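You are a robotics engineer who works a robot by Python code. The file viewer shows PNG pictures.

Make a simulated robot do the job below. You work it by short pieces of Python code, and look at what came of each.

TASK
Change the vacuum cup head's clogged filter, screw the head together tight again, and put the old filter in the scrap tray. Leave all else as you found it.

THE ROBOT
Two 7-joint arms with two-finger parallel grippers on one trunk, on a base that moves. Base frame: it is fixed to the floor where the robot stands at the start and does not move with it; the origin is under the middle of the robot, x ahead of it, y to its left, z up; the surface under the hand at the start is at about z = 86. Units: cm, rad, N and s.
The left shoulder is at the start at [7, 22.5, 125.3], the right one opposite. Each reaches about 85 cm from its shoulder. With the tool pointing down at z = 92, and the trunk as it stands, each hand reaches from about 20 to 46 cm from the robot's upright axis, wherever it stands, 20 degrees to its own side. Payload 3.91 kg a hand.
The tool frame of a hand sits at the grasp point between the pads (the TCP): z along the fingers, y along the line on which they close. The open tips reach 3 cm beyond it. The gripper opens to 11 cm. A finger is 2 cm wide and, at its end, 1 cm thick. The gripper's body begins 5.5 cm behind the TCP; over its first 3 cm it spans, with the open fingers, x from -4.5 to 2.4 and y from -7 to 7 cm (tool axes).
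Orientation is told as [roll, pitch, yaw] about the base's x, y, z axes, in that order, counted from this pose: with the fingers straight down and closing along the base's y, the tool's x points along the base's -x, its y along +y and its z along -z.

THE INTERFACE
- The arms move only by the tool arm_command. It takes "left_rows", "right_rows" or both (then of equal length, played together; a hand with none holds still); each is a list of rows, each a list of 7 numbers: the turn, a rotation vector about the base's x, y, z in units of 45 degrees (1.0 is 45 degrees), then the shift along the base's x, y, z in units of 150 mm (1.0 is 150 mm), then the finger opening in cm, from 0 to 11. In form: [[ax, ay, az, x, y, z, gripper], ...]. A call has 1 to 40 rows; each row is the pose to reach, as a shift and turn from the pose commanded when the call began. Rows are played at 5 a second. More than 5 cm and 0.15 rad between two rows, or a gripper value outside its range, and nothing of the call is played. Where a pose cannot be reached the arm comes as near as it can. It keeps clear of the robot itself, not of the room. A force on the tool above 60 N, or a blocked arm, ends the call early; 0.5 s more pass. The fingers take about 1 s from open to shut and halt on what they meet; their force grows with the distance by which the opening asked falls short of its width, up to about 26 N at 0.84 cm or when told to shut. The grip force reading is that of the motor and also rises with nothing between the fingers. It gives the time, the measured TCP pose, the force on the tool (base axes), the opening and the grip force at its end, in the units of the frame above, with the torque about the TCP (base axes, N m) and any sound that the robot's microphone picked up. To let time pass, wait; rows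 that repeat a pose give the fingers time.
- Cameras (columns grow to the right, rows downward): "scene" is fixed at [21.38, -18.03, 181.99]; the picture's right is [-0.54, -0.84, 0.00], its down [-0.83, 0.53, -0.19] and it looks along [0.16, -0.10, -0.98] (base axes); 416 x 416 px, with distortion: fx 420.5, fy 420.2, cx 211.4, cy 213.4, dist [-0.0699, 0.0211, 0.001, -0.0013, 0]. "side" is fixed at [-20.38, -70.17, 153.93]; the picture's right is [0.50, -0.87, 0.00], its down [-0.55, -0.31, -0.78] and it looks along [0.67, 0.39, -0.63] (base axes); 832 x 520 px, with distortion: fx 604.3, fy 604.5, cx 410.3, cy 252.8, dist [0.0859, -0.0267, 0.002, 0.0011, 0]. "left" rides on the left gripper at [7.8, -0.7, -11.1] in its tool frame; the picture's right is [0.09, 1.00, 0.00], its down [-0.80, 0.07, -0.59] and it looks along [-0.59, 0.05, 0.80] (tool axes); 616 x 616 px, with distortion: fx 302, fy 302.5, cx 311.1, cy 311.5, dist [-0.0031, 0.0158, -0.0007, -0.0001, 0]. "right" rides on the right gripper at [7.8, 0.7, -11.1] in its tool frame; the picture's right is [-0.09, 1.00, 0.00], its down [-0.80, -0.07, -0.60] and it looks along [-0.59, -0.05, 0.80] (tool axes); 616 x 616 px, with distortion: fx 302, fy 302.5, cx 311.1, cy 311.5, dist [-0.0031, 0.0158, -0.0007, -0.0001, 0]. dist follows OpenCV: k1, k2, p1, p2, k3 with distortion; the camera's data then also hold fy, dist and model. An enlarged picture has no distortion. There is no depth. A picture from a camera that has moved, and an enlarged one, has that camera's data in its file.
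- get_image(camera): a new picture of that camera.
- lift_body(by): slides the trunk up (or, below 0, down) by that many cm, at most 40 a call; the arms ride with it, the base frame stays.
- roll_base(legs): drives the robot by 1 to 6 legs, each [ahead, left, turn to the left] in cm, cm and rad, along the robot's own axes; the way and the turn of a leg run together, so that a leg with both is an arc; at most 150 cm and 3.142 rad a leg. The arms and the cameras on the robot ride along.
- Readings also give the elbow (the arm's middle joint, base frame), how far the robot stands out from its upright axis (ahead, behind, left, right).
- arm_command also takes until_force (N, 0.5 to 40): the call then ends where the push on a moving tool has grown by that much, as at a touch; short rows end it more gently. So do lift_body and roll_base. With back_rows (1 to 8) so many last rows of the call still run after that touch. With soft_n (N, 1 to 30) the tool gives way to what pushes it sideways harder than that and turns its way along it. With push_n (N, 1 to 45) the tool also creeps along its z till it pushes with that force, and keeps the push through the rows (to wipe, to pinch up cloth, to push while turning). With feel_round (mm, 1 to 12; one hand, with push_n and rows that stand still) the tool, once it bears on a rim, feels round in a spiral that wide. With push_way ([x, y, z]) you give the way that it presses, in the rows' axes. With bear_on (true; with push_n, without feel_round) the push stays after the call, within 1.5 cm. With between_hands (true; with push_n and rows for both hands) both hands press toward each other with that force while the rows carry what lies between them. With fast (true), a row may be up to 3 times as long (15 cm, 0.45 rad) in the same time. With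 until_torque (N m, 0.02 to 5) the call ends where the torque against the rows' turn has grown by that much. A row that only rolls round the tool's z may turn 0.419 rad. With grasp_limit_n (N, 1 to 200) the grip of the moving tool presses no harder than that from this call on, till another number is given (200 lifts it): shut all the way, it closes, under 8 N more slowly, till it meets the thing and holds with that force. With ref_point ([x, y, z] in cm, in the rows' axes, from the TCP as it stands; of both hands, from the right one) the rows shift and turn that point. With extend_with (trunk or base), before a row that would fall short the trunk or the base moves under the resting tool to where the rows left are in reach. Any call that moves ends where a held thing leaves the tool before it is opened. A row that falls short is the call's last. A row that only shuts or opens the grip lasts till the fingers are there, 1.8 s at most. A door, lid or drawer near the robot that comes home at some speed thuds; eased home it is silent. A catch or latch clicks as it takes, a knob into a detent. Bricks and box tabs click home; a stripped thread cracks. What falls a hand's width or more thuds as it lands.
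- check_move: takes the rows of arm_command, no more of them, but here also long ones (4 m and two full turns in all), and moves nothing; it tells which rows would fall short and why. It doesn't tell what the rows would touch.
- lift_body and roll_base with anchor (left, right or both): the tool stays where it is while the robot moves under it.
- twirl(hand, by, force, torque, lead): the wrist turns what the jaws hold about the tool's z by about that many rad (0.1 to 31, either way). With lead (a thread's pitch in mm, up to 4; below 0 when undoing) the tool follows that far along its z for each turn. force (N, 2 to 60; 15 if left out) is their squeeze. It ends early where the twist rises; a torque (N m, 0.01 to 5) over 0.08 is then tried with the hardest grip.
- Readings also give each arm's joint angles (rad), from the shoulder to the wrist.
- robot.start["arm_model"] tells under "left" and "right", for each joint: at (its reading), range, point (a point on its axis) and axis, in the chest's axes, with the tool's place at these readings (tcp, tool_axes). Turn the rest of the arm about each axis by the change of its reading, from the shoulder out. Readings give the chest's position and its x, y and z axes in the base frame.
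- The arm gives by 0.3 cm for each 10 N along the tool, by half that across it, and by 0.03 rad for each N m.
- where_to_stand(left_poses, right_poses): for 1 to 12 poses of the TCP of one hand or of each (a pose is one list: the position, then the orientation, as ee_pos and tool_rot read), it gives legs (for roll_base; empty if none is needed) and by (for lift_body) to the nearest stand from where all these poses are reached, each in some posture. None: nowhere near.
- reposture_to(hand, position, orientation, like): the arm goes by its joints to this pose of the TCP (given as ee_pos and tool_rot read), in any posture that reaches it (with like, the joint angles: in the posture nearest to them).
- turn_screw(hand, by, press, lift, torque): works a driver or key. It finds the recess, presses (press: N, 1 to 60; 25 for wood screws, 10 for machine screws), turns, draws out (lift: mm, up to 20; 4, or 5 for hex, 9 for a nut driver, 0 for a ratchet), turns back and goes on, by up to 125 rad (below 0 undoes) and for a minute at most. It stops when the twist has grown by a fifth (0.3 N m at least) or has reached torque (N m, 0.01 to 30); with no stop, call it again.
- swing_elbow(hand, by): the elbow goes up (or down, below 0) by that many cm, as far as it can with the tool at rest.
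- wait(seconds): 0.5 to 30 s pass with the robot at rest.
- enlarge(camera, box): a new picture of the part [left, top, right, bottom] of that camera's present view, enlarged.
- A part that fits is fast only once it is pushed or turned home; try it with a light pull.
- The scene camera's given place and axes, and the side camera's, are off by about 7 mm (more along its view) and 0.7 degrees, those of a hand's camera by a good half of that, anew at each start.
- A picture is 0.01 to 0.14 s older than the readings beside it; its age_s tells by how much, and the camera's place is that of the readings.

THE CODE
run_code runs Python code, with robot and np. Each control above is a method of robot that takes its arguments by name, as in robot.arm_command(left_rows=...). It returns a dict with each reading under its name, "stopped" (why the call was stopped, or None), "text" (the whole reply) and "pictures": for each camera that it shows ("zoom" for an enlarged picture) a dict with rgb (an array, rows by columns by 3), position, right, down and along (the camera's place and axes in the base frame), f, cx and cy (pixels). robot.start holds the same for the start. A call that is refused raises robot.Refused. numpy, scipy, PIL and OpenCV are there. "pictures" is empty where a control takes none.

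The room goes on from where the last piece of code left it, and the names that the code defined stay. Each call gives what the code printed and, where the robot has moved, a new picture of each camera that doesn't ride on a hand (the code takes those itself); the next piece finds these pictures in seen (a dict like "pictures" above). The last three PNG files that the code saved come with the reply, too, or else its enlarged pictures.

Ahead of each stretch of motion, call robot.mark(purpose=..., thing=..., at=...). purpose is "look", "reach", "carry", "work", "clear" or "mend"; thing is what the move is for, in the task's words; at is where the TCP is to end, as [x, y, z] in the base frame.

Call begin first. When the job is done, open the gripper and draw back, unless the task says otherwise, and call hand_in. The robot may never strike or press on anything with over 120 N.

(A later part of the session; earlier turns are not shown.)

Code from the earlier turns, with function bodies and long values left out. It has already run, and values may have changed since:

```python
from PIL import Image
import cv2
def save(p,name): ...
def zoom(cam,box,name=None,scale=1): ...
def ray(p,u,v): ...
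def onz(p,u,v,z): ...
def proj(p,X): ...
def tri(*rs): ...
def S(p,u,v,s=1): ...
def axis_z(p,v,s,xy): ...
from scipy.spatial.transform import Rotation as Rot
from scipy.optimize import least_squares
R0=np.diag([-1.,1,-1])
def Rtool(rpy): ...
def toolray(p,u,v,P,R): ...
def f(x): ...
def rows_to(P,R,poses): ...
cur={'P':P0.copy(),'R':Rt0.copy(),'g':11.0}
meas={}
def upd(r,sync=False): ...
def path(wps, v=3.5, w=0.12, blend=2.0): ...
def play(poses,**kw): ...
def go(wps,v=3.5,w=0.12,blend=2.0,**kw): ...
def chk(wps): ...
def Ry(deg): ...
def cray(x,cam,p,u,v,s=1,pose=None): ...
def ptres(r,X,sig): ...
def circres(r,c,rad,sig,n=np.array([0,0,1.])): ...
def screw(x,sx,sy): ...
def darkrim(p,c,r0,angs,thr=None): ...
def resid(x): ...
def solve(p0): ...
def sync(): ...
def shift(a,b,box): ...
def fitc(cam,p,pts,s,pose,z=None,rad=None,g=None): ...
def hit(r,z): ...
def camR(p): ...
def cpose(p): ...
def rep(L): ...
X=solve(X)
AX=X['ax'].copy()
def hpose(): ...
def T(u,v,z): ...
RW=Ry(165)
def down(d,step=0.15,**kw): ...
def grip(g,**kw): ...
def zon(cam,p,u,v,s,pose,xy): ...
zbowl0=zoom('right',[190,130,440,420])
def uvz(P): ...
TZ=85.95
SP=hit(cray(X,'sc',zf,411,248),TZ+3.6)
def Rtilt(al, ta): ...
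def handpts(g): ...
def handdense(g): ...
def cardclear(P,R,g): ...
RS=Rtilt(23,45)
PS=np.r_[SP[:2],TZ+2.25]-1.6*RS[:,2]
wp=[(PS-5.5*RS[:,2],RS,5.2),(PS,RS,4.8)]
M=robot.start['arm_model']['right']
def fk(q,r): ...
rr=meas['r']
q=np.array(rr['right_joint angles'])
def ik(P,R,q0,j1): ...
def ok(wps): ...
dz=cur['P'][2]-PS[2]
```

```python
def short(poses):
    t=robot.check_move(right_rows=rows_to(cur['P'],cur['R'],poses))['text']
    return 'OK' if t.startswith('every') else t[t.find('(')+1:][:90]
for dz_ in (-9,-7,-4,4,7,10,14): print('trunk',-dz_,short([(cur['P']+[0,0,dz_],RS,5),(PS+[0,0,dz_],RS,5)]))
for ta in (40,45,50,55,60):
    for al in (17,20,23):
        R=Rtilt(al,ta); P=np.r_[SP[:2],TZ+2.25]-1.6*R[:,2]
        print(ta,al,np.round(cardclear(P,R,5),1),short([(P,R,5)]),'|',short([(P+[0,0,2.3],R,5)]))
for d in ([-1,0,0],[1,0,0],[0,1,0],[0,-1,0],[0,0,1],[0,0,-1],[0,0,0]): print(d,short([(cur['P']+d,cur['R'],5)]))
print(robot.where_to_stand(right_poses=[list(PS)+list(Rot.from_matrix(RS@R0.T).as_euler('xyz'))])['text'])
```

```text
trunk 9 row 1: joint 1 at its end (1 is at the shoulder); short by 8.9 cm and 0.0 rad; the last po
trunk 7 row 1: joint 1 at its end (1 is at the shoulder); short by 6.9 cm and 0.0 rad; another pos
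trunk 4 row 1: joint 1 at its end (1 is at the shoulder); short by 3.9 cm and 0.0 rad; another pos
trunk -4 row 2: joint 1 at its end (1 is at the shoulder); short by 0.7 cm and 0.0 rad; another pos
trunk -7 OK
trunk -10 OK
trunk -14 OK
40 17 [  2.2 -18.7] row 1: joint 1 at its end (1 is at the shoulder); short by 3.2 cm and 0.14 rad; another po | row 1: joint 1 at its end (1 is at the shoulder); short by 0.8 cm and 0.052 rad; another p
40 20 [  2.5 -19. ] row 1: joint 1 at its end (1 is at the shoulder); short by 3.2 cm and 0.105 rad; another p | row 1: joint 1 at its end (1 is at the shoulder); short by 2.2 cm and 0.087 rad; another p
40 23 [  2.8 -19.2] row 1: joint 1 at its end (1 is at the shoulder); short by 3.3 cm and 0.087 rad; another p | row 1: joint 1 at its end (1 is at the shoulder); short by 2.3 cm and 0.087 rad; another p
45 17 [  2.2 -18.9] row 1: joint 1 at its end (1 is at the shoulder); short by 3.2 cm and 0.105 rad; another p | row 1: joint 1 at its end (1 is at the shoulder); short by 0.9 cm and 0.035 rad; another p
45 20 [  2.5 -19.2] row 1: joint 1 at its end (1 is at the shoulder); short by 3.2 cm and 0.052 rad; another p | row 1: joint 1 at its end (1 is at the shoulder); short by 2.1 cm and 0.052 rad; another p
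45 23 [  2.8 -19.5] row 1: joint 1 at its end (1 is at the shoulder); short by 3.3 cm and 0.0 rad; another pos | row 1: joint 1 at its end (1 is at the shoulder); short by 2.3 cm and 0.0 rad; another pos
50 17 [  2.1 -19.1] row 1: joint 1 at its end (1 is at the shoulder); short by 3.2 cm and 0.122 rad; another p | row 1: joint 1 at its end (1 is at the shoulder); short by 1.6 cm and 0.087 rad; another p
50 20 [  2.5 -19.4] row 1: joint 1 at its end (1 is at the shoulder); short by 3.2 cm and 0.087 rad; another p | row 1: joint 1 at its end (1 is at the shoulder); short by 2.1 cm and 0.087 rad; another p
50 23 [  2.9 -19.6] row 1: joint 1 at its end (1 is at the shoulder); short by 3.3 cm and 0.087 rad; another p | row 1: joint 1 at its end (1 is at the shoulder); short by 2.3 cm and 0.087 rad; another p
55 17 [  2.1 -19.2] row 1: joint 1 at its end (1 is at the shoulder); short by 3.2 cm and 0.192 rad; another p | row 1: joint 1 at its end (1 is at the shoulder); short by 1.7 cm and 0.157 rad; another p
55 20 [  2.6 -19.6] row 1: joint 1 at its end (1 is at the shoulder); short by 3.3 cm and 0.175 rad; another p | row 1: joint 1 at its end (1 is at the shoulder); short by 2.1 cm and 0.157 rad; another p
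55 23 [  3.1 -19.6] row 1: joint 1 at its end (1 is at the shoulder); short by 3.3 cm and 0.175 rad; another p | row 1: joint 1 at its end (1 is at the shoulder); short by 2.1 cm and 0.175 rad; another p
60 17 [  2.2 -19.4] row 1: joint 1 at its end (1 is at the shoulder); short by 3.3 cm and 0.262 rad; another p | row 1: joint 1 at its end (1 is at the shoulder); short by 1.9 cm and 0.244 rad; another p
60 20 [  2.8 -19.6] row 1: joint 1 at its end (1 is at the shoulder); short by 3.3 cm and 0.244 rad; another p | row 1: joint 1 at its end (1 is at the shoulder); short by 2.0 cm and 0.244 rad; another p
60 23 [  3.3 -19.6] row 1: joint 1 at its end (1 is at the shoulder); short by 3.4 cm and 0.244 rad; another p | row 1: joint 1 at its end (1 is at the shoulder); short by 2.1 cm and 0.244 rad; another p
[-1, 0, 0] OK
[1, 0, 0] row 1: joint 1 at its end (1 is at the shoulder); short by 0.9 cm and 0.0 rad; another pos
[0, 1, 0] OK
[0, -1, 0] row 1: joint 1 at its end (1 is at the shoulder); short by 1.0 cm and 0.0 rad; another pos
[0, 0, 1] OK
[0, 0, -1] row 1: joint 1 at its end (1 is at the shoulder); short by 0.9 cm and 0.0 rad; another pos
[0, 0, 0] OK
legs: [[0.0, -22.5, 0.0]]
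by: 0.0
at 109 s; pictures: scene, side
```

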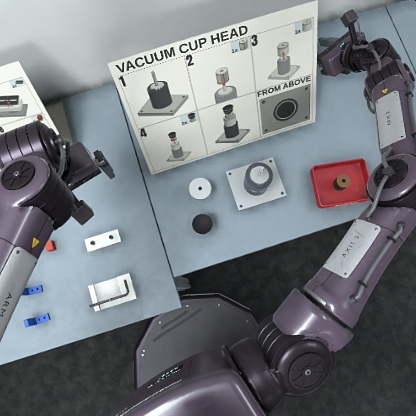

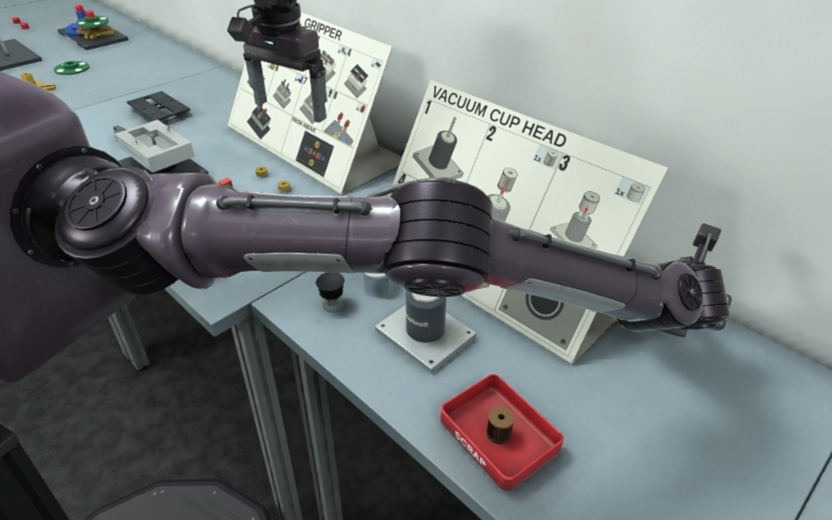

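```python
robot.mark(purpose='reach',thing='new filter',at=list(PS))
upd(robot.lift_body(by=-8,anchor='right'),True); hpose(); sync()
if ok([(PS,RS,4.97)]): go([(PS,RS,4.97)],v=1.5); hpose()
save(robot.get_image(camera='right')['pictures']['right'],'b.png')
zb=zoom('right',[240,200,380,340],'a.png',1.5); print(PS,meas['r']['right_elbow'])
```

```text
t 110.7 pos [55.38, -70.61, 91.69] rot [-0.002, 0.791, -3.011] F [-0.3, -0.7, -0.2] T [0.02, 0.03, 0.02] w 4.97 gf 0.0 q [-0.684, 1.974, -0.113, 0.951, 0.079, 0.74, -1.215] stop None
campose [ 55.42 -70.69  91.74] [-0.0006, 0.7882, -3.0115]
every row is in reach
t 111.9 pos [57.72, -70.12, 89.22] rot [0.003, 0.781, -3.007] F [0.0, 0.6, 0.1] T [0.02, 0.0, -0.03] w 4.97 gf 0.0 q [-0.96, 1.997, 0.093, 0.841, 0.136, 0.735, -1.159] stop None
["right joints allow a turn about the tool's z of: [4.538, -2.443]"]
campose [ 57.88 -70.17  89.17] [0.0035, 0.7838, -3.0079]
[ 57.76 -70.28  89.33] [18.62, -49.44, 115.95]
at 112 s; pictures: scene, side, b.png, a.png
```

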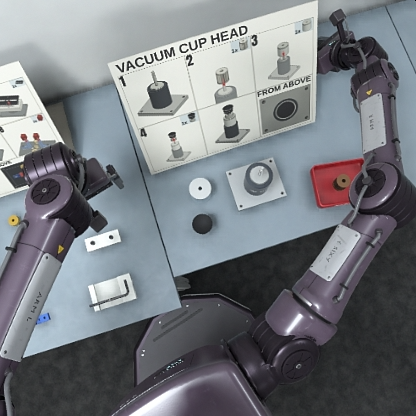

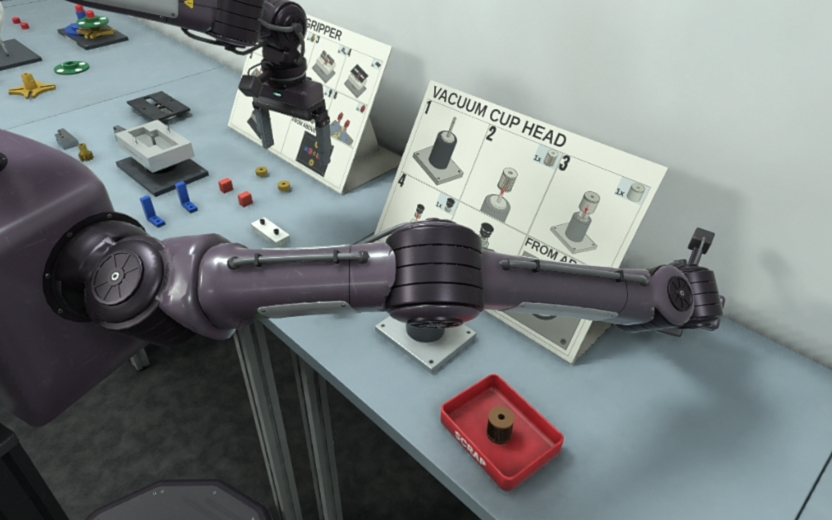

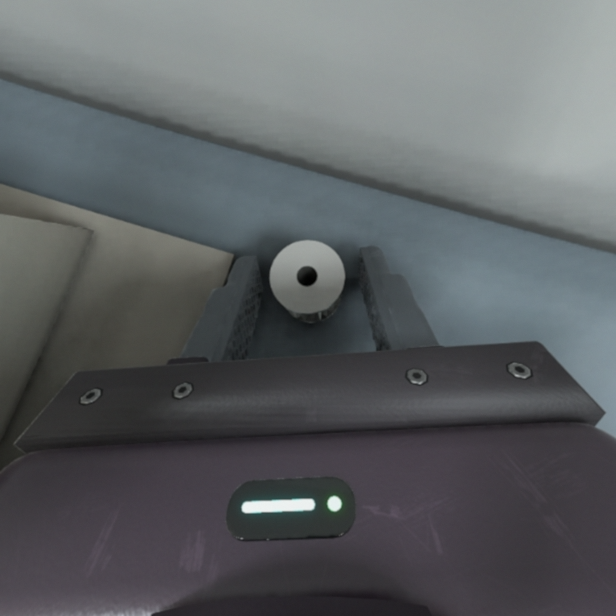

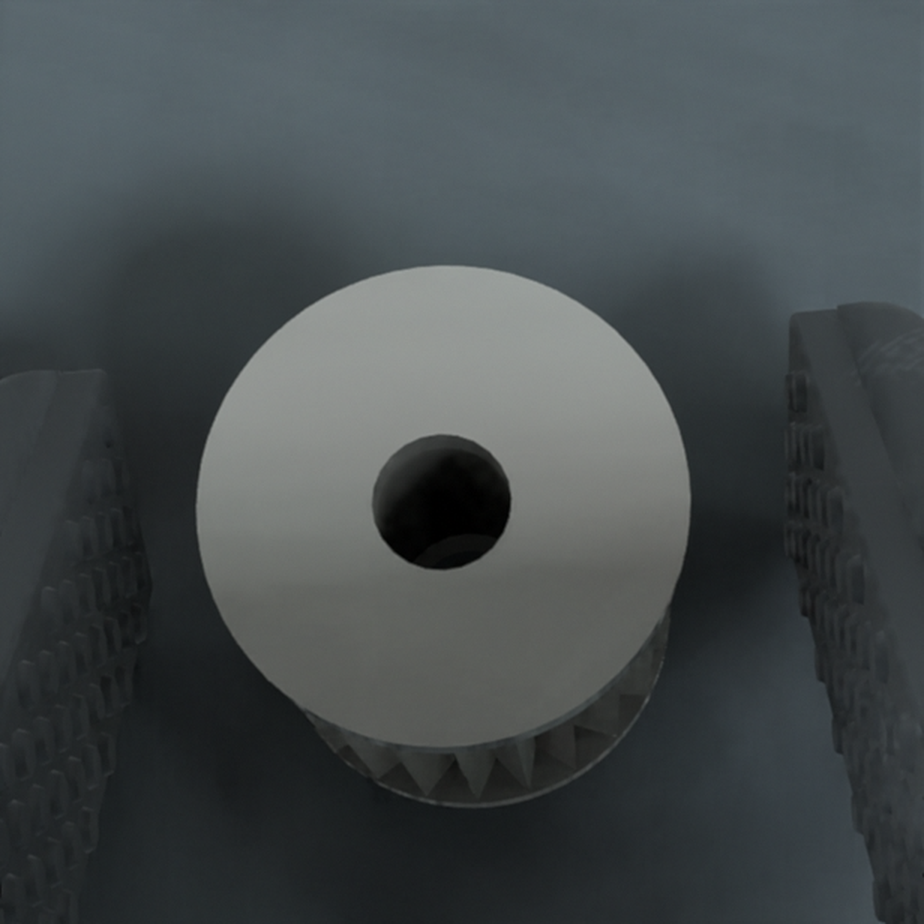

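```python
grip(0,grasp_limit_n=15); newgrip=hpose()
zb1=zoom('right',[240,200,380,340])
RH=Rtilt(50,45); PH=np.r_[AX,94.75+2.25]-1.6*RH[:,2]
robot.mark(purpose='carry',thing='new filter',at=list(PH))
wp=[(cur['P']-5.5*RS[:,2]+[0,0,0.5],RS,0),(T(16,-29.8,97),RS,0)]
print(min(cardclear(p,R,3.2)[0] for p,R,g in path(wp,v=1)))
if 2.9<meas['r']['right_grip_width']<3.3 and ok(wp):
    go(wp,v=2.0); hpose()
zb2=zoom('right',[240,200,380,340])
Image.fromarray(np.hstack([zb1['rgb'],zb2['rgb']])).save('a.png'); print(meas['r']['chest position'])
```

```text
t 113.5 pos [57.68, -70.13, 89.21] rot [-0.001, 0.783, -3.011] F [0.6, 1.0, -0.4] T [0.02, -0.01, -0.02] w 3.12 gf 14.7 q [-0.965, 1.995, 0.096, 0.838, 0.138, 0.74, -1.157] stop None
["right joints allow a turn about the tool's z of: [4.538, -2.443]"]
campose [ 57.71 -70.12  89.17] [-0.0015, 0.7849, -3.0093]
2.647573822936257
every row is in reach
t 116.5 pos [44.43, -72.65, 97.04] rot [0.001, 0.782, -3.01] F [0.3, 0.7, -0.5] T [-0.03, 0.03, 0.02] w 3.11 gf 15.5 q [0.077, 2.059, -0.84, 1.203, 0.091, 0.82, -1.286] stop None
["right joints allow a turn about the tool's z of: [5.236, -2.793]"]
campose [ 44.58 -72.61  97.02] [-0.0014, 0.7824, -3.0092]
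[0.37, -0.36, 110.39]
at 117 s; pictures: scene, side, a.png
```

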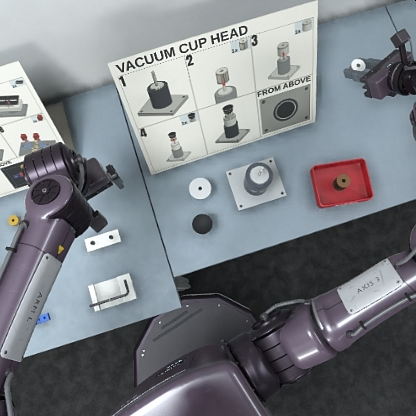

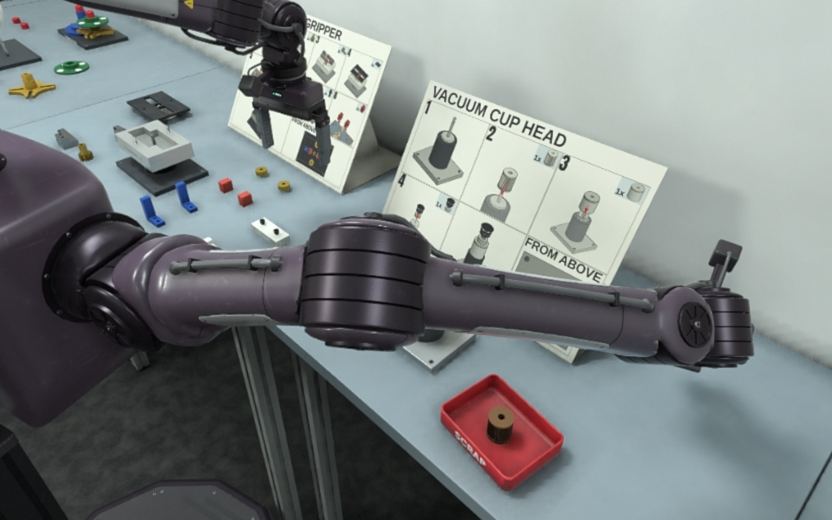

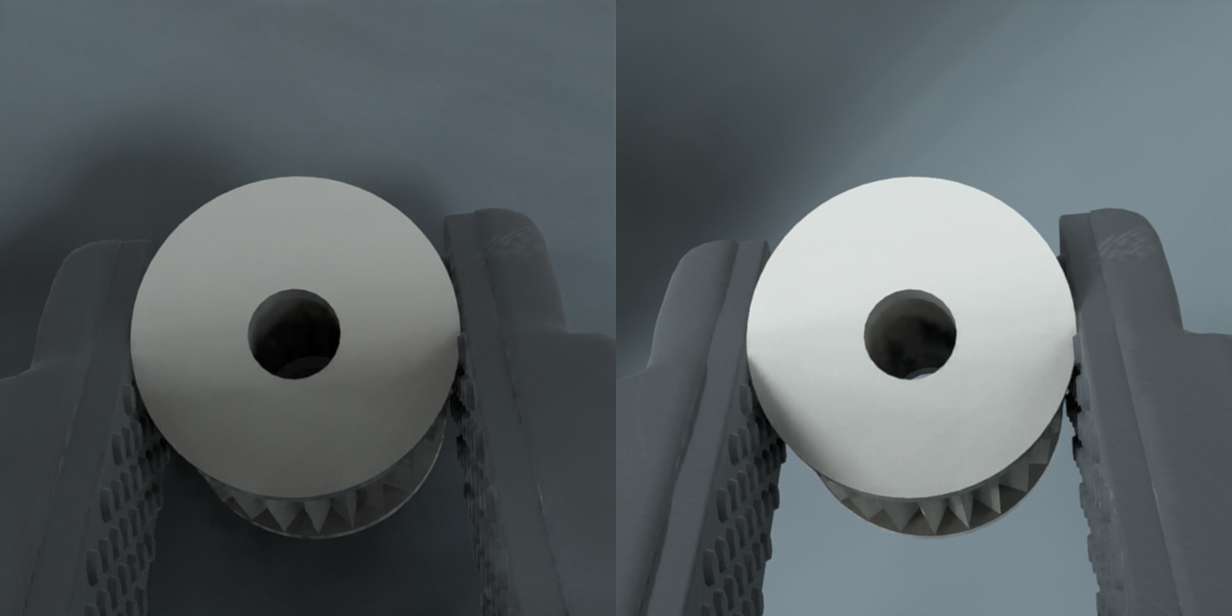

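```python
from scipy.ndimage import map_coordinates
def edgepts(p,c,r0,angs,sign,tol=0.08):
    g=cv2.GaussianBlur(p['rgb'].astype(np.float32).mean(2),(0,0),0.8); out=[]
    for a in np.radians(angs):
        rr_=np.arange(r0*(1-tol),r0*(1+tol),0.1); u=c[0]+rr_*np.cos(a); v=c[1]+rr_*np.sin(a)
        i=np.argmax(sign*np.gradient(map_coordinates(g,[v,u],order=3,mode='nearest'))); out.append((u[i],v[i]))
    return out
e=edgepts(zb2,(295.5,336),162,np.arange(-220,41,10),-1)
c=fitc('hc',zb1,e,1,newgrip,rad=1.6,g=89.5); print(c,fitc('hc',zb1,e,1,newgrip,z=89.55))
ftop=newgrip[1].T@(fitc('hc',zb1,e,1,newgrip,z=89.55)[0][:3]-newgrip[0]); fup=newgrip[1].T@np.array([0,0,1.]); fbot=ftop-3.6*fup
print(ftop,fup,fbot)
upd(robot.lift_body(by=11),True); hpose(); sync()
RH=Rtilt(55,45); PH=np.r_[AX,94.75]-RH@fbot
wp=[(T(0,-26,107.5),Rtilt(35,45),0),(PH+[-0.5,-2,8.5],RH,0),(PH+[0,0,6.2],RH,0)]
print(min(cardclear(p,R,3.2)[0] for p,R,g in path(wp,v=1)))
if ok(wp+[(PH,RH,0)]): go(wp,v=3,blend=5); hpose()
zb3=zoom('right',[210,200,430,420],'a.png',2); print(PH)
zc3=zoom('scene',[225,135,295,205],'b.png',2)
```

```text
(array([ 58.79, -70.01,  89.55,   1.6 ]), 0.032) (array([ 58.79, -70.01,  89.55,   1.6 ]), 0.032)
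[1.03 0.03 0.5 ] [ 0.71 -0.   -0.71] [-1.51  0.04  3.05]
t 118.4 pos [44.51, -72.59, 107.89] rot [0.001, 0.782, -3.01] F [0.1, 0.3, -0.6] T [0.03, 0.05, 0.01] w 3.11 gf 14.6 q [0.096, 2.053, -0.838, 1.208, 0.056, 0.817, -1.311] stop None
campose [ 44.52 -72.52 107.84] [-0.0022, 0.7845, -3.0099]
8.407050062270299
every row is in reach
t 122.0 pos [35.92, -40.44, 104.36] rot [0.005, 0.783, -2.447] F [0.2, -0.1, 0.1] T [0.02, 0.04, 0.01] w 3.11 gf 15.0 q [0.525, 2.409, -1.094, 2.264, -0.016, 0.588, -1.716] stop None
["right joints allow a turn about the tool's z of: [4.887, -1.396]"]
campose [ 36.12 -40.49 104.41] [0.0039, 0.7853, -2.4464]
[ 36.05 -40.43  97.97]
at 122 s; pictures: scene, side, a.png, b.png
```

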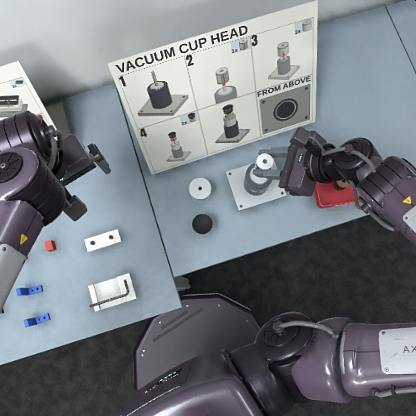

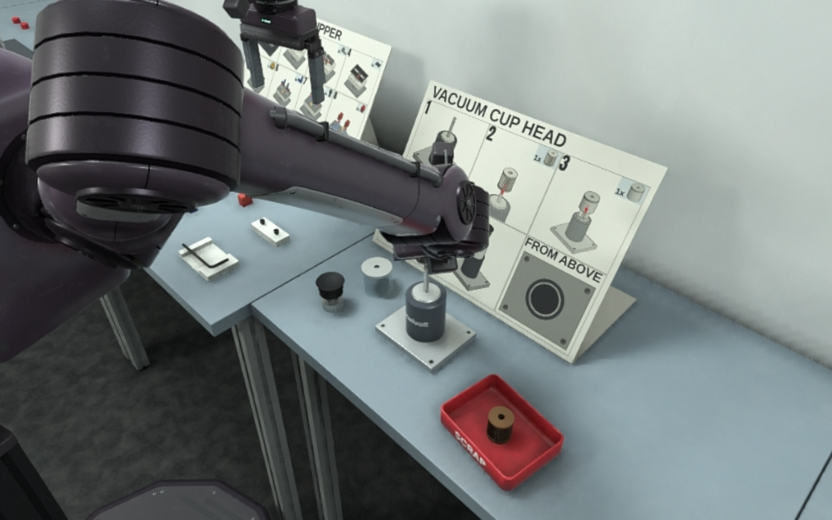

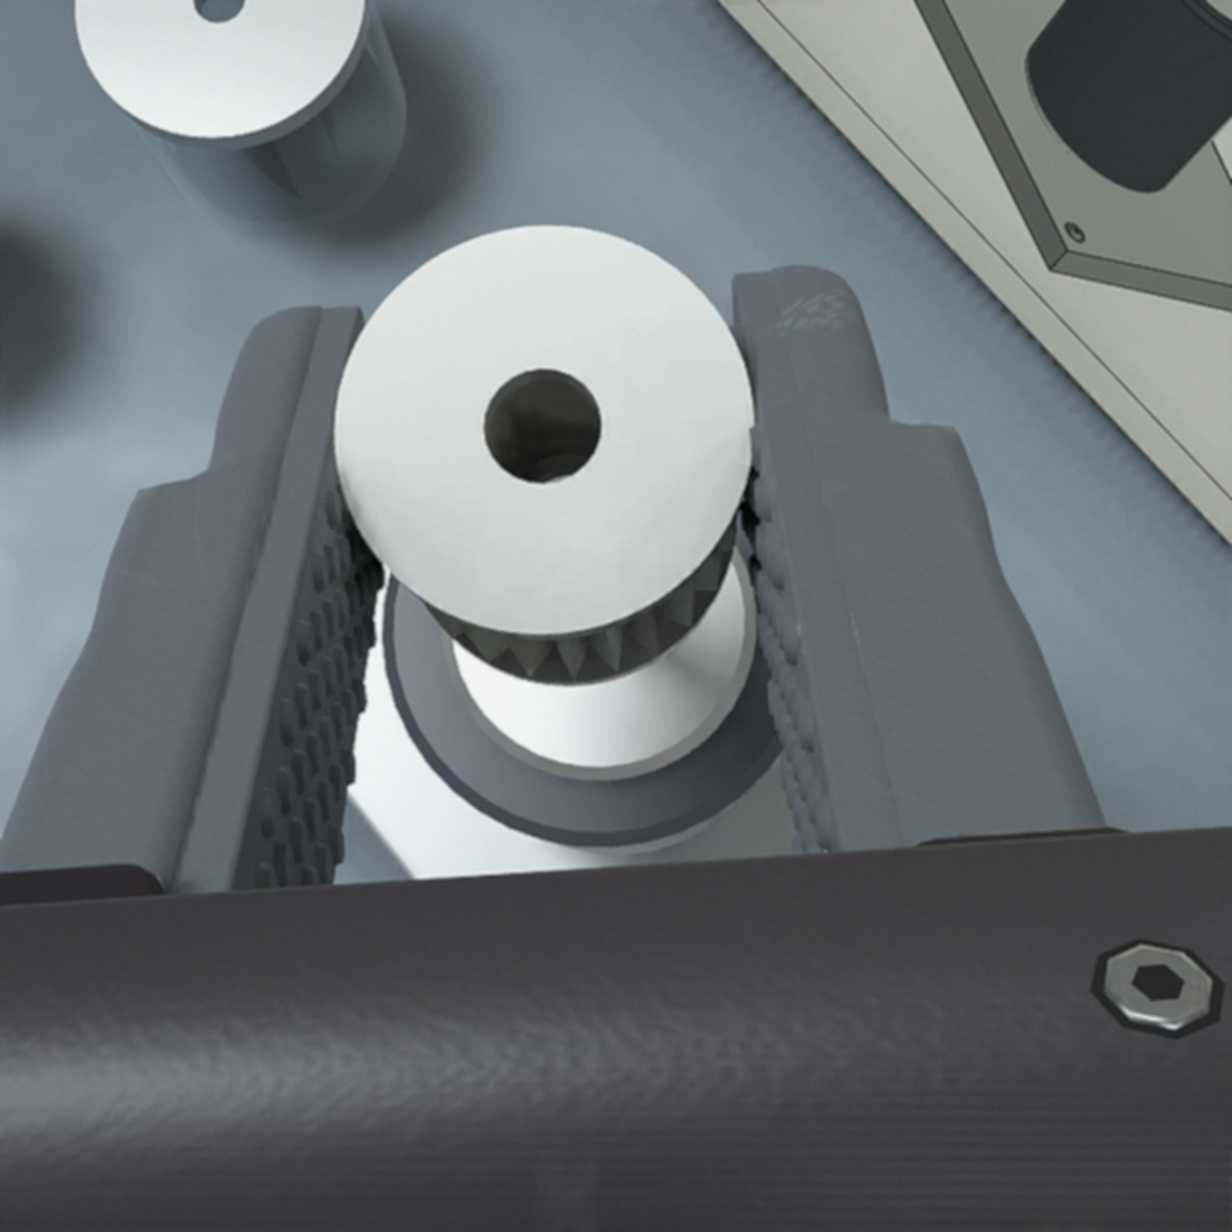

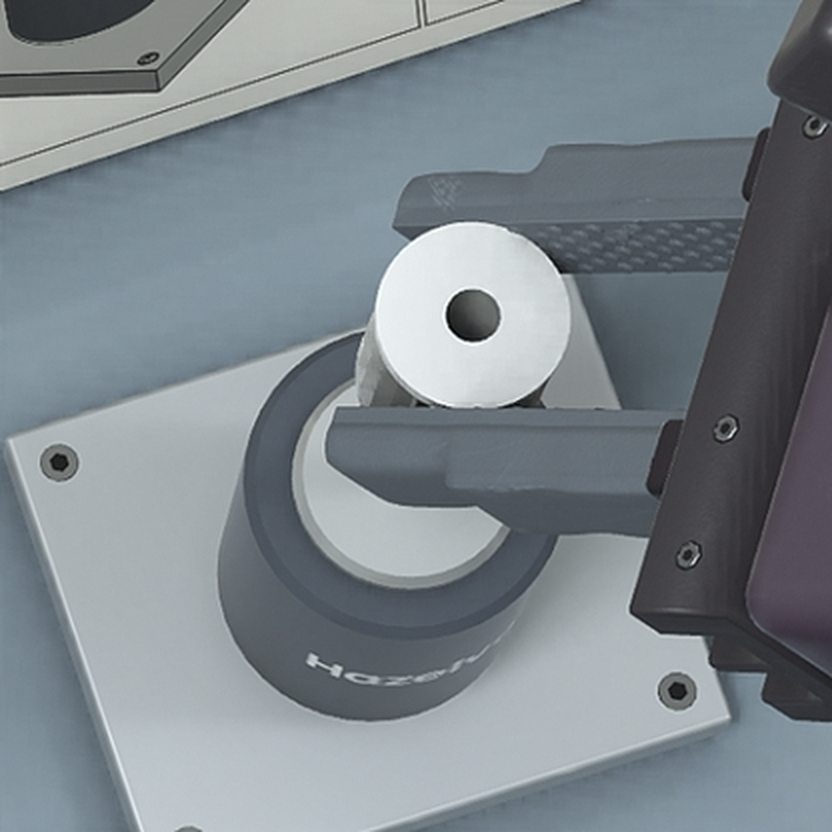

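```python
po=cpose(zb3)
sp=[(453,655),(470,703),(510,742),(560,763),(605,768),(660,756),(710,718),(736,673),(745,622)]
e=edgepts(zb3,(299,310.5),73,np.arange(0,161,10),-1)
c1=fitc('hc',zb3,e,1,po,z=94.75);print('spigot',c1)
e=edgepts(zb3,(300,315),108,np.arange(50,185,10),1,0.04)
print('body',fitc('hc',zb3,e,1,po,z=94.1))
print('filter bottom',po[0]+po[1]@fbot,'top',po[0]+po[1]@ftop,'up',np.round(po[1]@fup,4).tolist())
fb=[(427,605),(460,646),(510,676),(570,686),(630,674),(690,634),(722,585)]
print('bottom rim',fitc('hc',zb3,fb,2,po,z=(po[0]+po[1]@fbot)[2],rad=1.6))
print('scene top',hit(cray(X,'cc',zc3,473,315,2),(po[0]+po[1]@ftop)[2]))
```

```text
spigot (array([ 37.02, -39.84,  94.75,   2.03]), 0.143)
body (array([ 36.98, -39.77,  94.1 ,   3.04]), 0.015)
filter bottom [ 36.98 -39.83 101.19] top [ 36.97 -39.82 104.79] up [-0.0027, 0.0026, 1.0]
bottom rim (array([ 36.97, -39.8 , 101.19,   1.6 ]), 0.004)
scene top [ 36.87 -39.72 104.79]
at 122 s; pictures: none, as the robot has not moved
```

```python
robot.mark(purpose='carry',thing='new filter',at=list(PH))
ds=list(np.arange(0.3,1.6,0.3))+list(np.arange(2.0,6.1,0.5))+[6.25,6.4,6.55,6.7,6.85,7.0]
play([(cur['P']-[0,0,d],cur['R'],0) for d in ds],until_force=6); po=hpose()
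print('filter bottom',po[0]+po[1]@fbot)
zb4=zoom('right',[210,200,430,420],'a.png',1.5)
zc4=zoom('scene',[225,135,295,205],'b.png',2)
```

```text
t 126.0 pos [35.95, -40.44, 98.1] rot [0.003, 0.786, -2.445] F [0.7, -1.0, 0.1] T [-0.03, -0.01, -0.02] w 3.11 gf 14.9 q [0.449, 2.251, -1.18, 2.217, 0.024, 0.469, -1.833] stop stopped in row 18 (right hand): the force on the tool changed by as much as was asked; the commanded pose now lies on the row's line, as far along as the tool got
["right joints allow a turn about the tool's z of: [5.061, -1.222]", "stopped in row 18 (right hand): the force on the tool changed by as much as was asked; the commanded pose now lies on the row's line, as far along as the tool got"]
campose [ 36.09 -40.53  98.18] [0.0049, 0.7854, -2.4464]
filter bottom [ 36.96 -39.87  94.96]
at 126 s; pictures: scene, side, a.png, b.png
```

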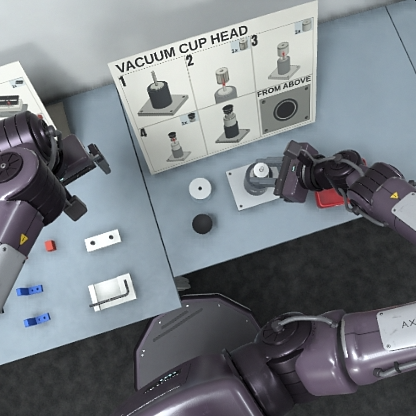

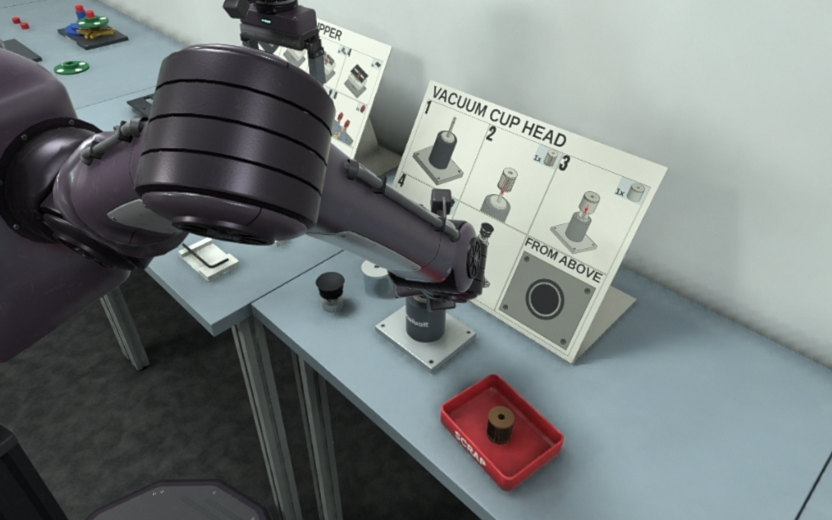

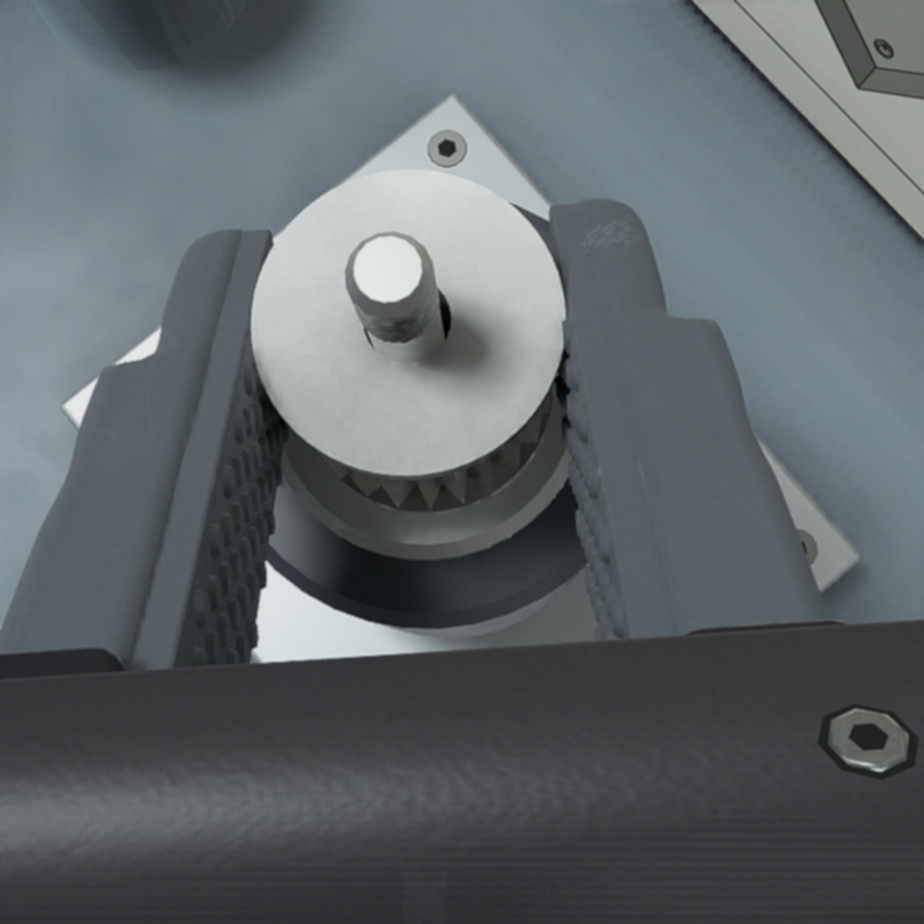

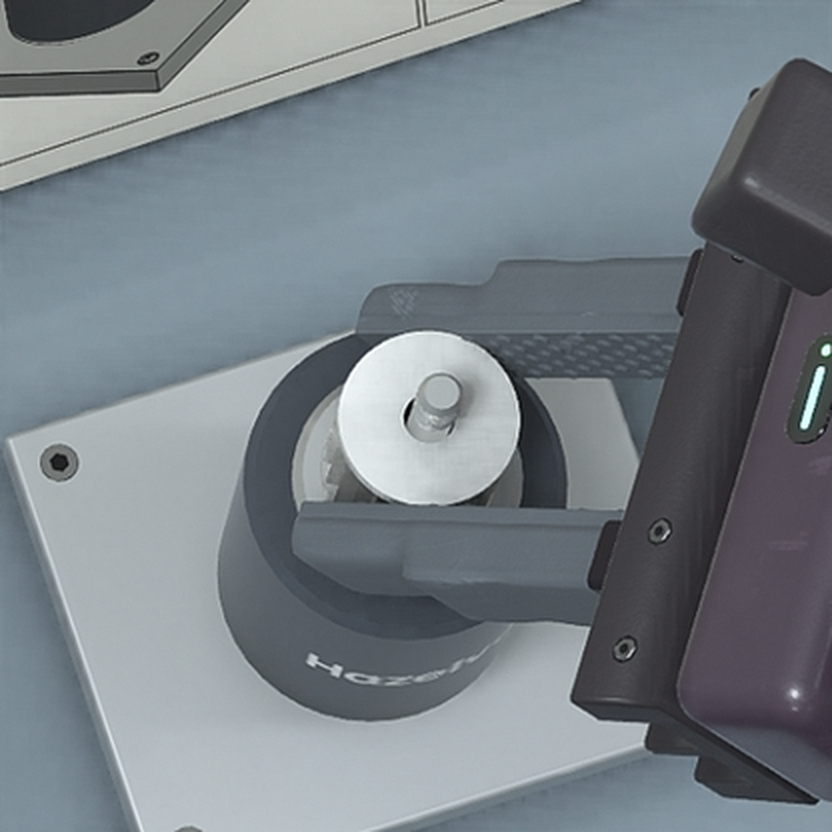

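```python
sync()
robot.mark(purpose='clear',thing='new filter',at=list(cur['P']+[-0.8,-0.7,6.8]))
BW=np.array([42.36,-27.72,89.93])
wp=[(cur['P']+[-0.8,-0.7,7],RH,5.4),(T(1.5,10,104.5),RW,6.6),(BW+[0,0,7],RW,6.6),(BW,RW,6.6)]
if ok(wp):
    grip(5.0)
    robot.mark(purpose='reach',thing='filter bowl',at=list(BW))
    go(wp,v=3); hpose()
zbowl1=zoom('right',[190,130,440,420])
Image.fromarray(np.hstack([zbowl0['rgb'],zbowl1['rgb']])).save('a.png')
zs13=zoom('side',[360,222,500,309],'b.png',1.5)
```

```text
every row is in reach
t 126.8 pos [35.87, -40.44, 98.15] rot [0.002, 0.785, -2.448] F [-0.4, -0.1, 0.3] T [0.0, 0.02, 0.02] w 5.02 gf 0.1 q [0.449, 2.253, -1.182, 2.218, 0.024, 0.471, -1.833] stop None
["right joints allow a turn about the tool's z of: [5.061, -1.222]"]
t 131.3 pos [42.25, -27.6, 89.81] rot [-0.002, -0.001, 2.881] F [-0.5, -0.6, -0.4] T [0.02, -0.03, -0.04] w 6.44 gf 0.1 q [-0.876, 2.367, 0.463, 2.033, -0.859, 0.19, -0.251] stop None
["right joints allow a turn about the tool's z of: [3.316, -2.793]"]
campose [ 42.35 -27.73  89.74] [-0.0028, -0.0009, 2.8785]
at 131 s; pictures: scene, side, a.png, b.png
```

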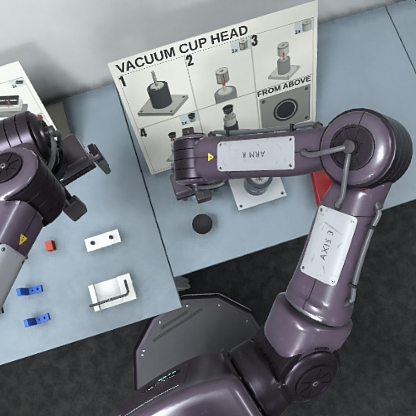

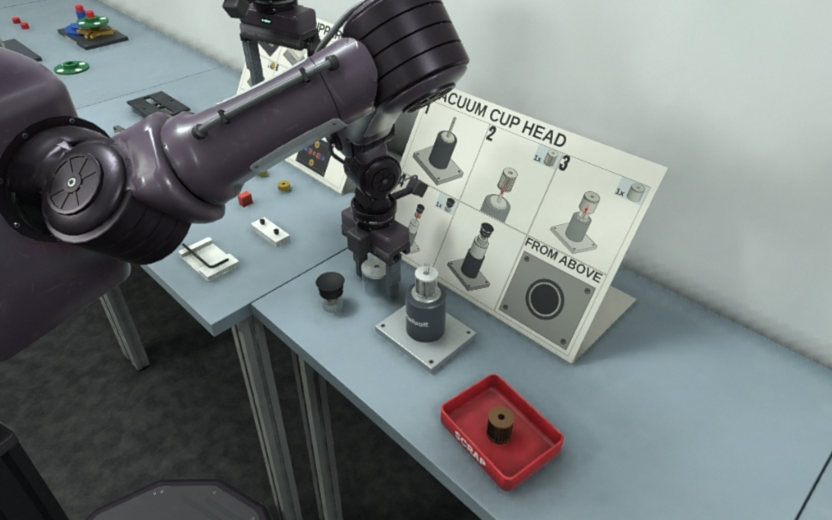

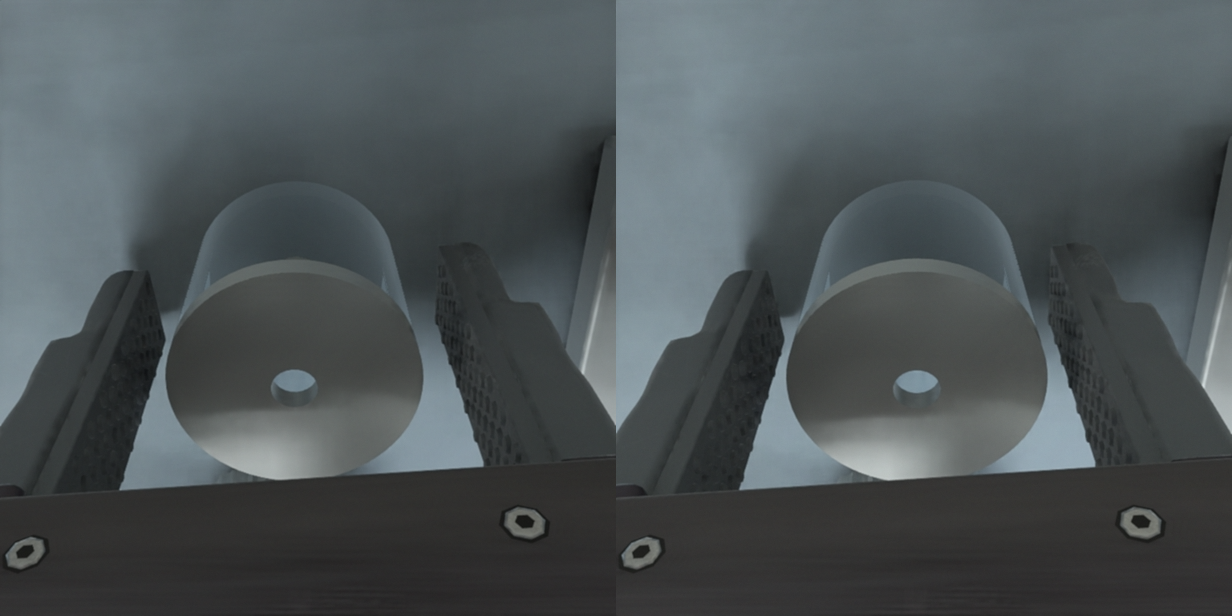

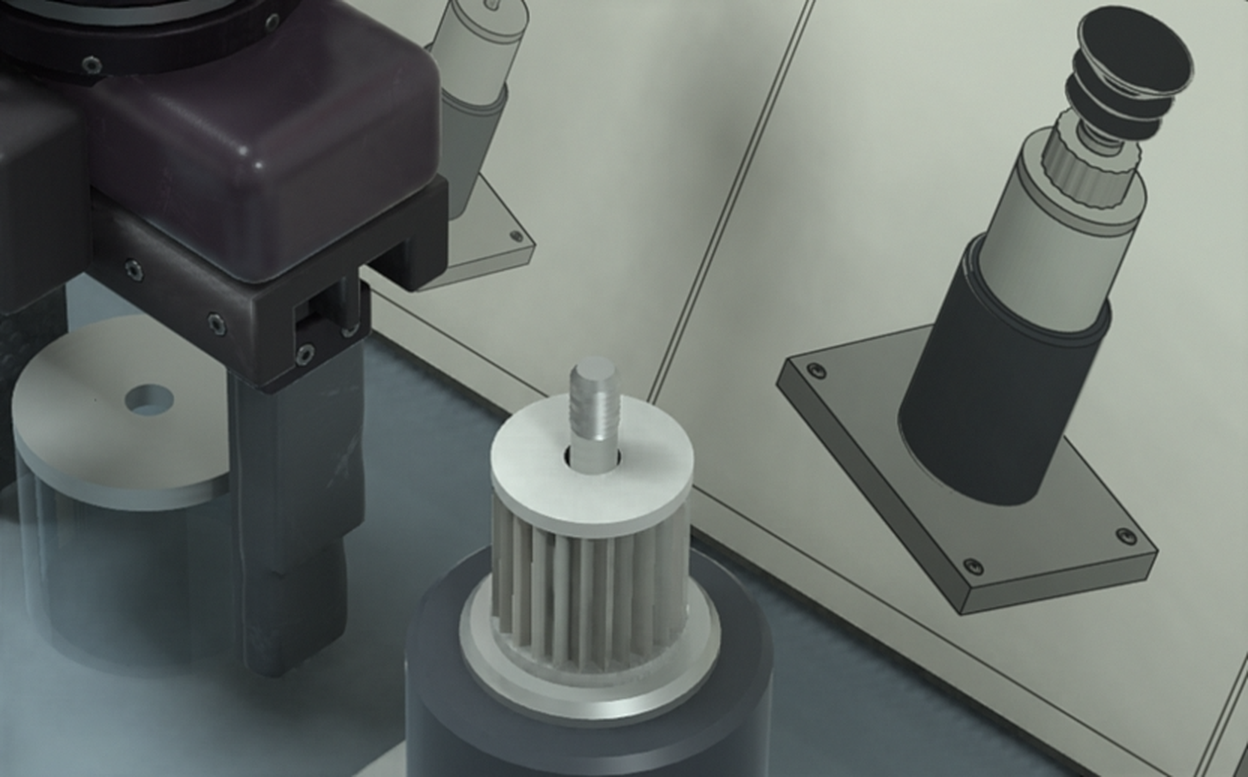

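```python
grip(0,grasp_limit_n=15); bg2=hpose()
HX=np.array([36.92,-39.80])
robot.mark(purpose='carry',thing='filter bowl',at=[*HX,98.4])
wp=[(cur['P']+[0,0,8],RW,0),(T(1.5,10,106.3),RW,0),([*HX,106.3],RW,0),([*HX,100.7],RW,0)]
if 4.7<meas['r']['right_grip_width']<5.1 and ok(wp):
    go(wp,v=2.3,blend=1.5); hpose()
z12=zoom('right',[190,130,440,420],'a.png',1.5)
zs14=zoom('side',[360,222,500,309],'b.png',1.5)
```

```text
t 133.5 pos [42.22, -27.59, 89.7] rot [-0.004, 0.001, 2.88] F [-0.6, 0.1, 2.3] T [-0.05, 0.02, 0.01] w 4.98 gf 13.1 q [-0.874, 2.365, 0.463, 2.035, -0.857, 0.188, -0.251] stop None
["right joints allow a turn about the tool's z of: [3.316, -2.793]"]
campose [ 42.32 -27.7   89.72] [-0.0041, 0.0021, 2.879]
every row is in reach
t 137.1 pos [36.79, -39.69, 100.44] rot [-0.002, 0.001, 2.88] F [0.3, 0.9, -0.6] T [0.02, 0.02, 0.01] w 4.98 gf 13.1 q [-0.082, 2.108, -0.044, 2.131, -1.155, 0.375, -0.654] stop None
["right joints allow a turn about the tool's z of: [3.665, -2.443]"]
campose [ 37.1  -39.73 100.52] [-0.0038, 0.0029, 2.8798]
at 137 s; pictures: scene, side, a.png, b.png
```

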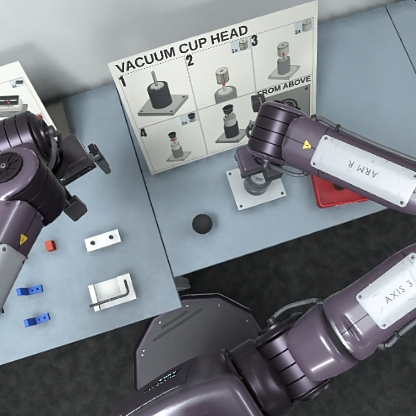

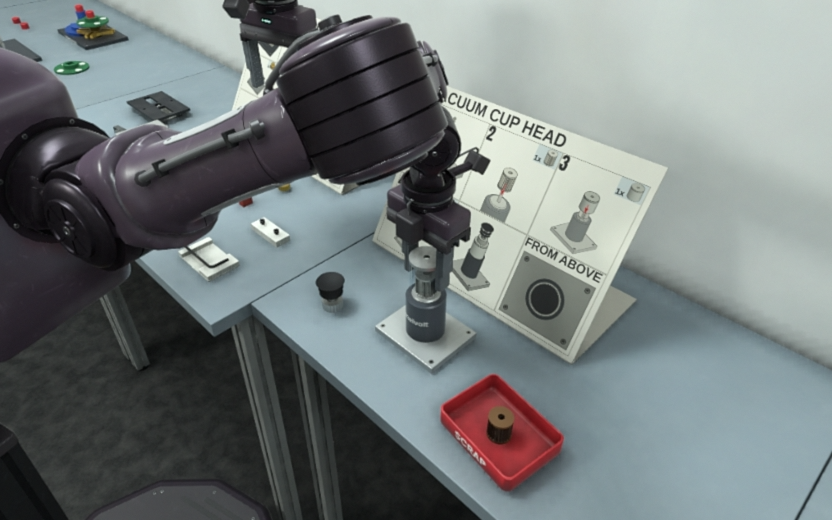

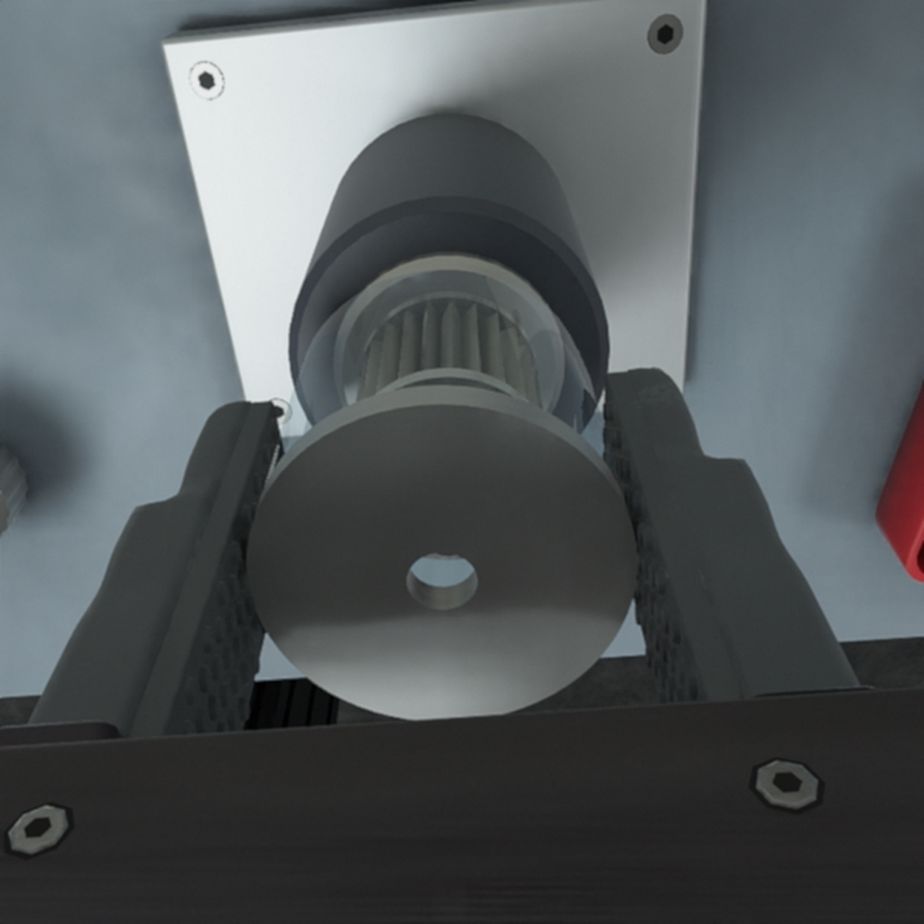

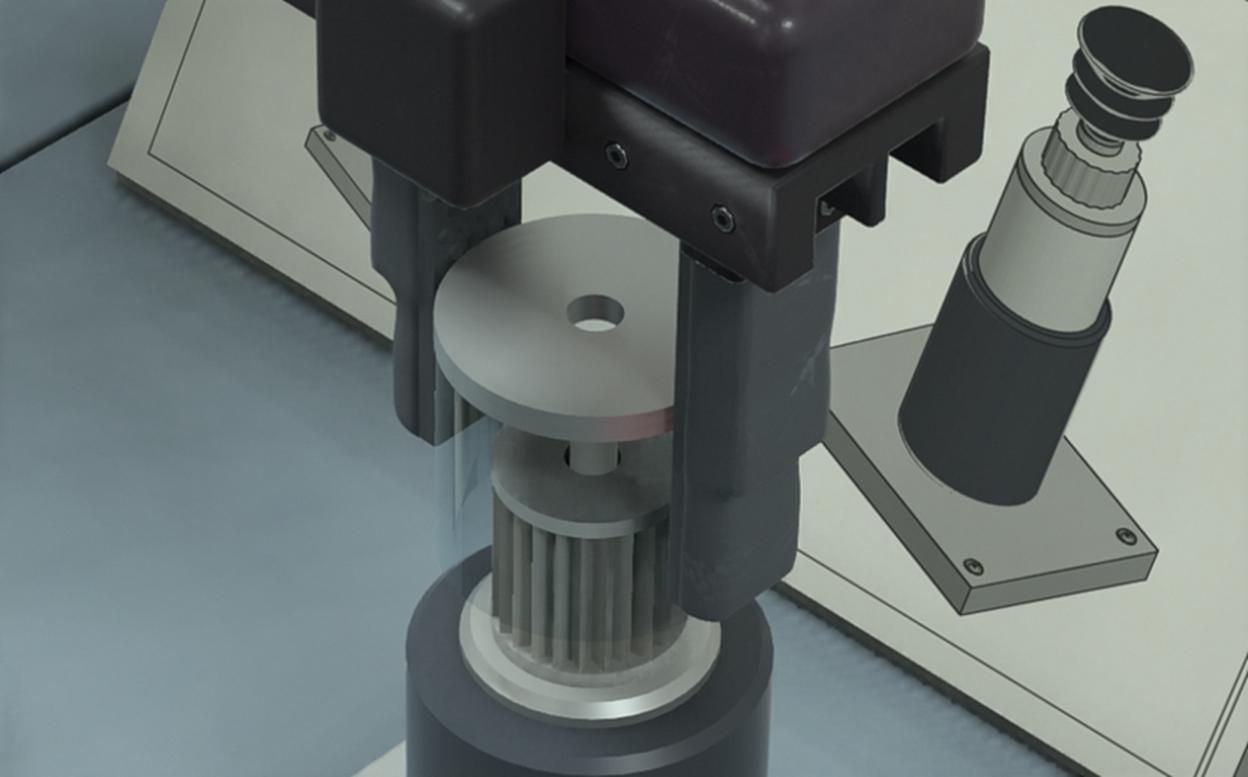

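```python
ds=list(np.arange(0.3,1.9,0.3))+[2.0,2.15,2.3,2.45,2.6,2.75]
play([(cur['P']-[0,0,d],cur['R'],0) for d in ds],until_force=6); po=hpose()
z13=zoom('right',[190,130,440,420],'a.png',1)
zs15=zoom('side',[360,222,500,309],'b.png',1.5)
```

```text
t 139.9 pos [36.8, -39.82, 98.49] rot [-0.002, 0.001, 2.88] F [0.3, 0.5, 0.4] T [-0.01, -0.08, -0.05] w 4.98 gf 12.6 q [-0.134, 2.084, -0.051, 2.128, -1.121, 0.321, -0.654] stop stopped in row 12 (right hand): the force on the tool changed by as much as was asked; the commanded pose now lies on the row's line, as far along as the tool got
["right joints allow a turn about the tool's z of: [3.665, -2.443]", "stopped in row 12 (right hand): the force on the tool changed by as much as was asked; the commanded pose now lies on the row's line, as far along as the tool got"]
campose [ 36.98 -39.79  98.32] [-0.0024, 0.0022, 2.881]
at 140 s; pictures: scene, side, a.png, b.png
```

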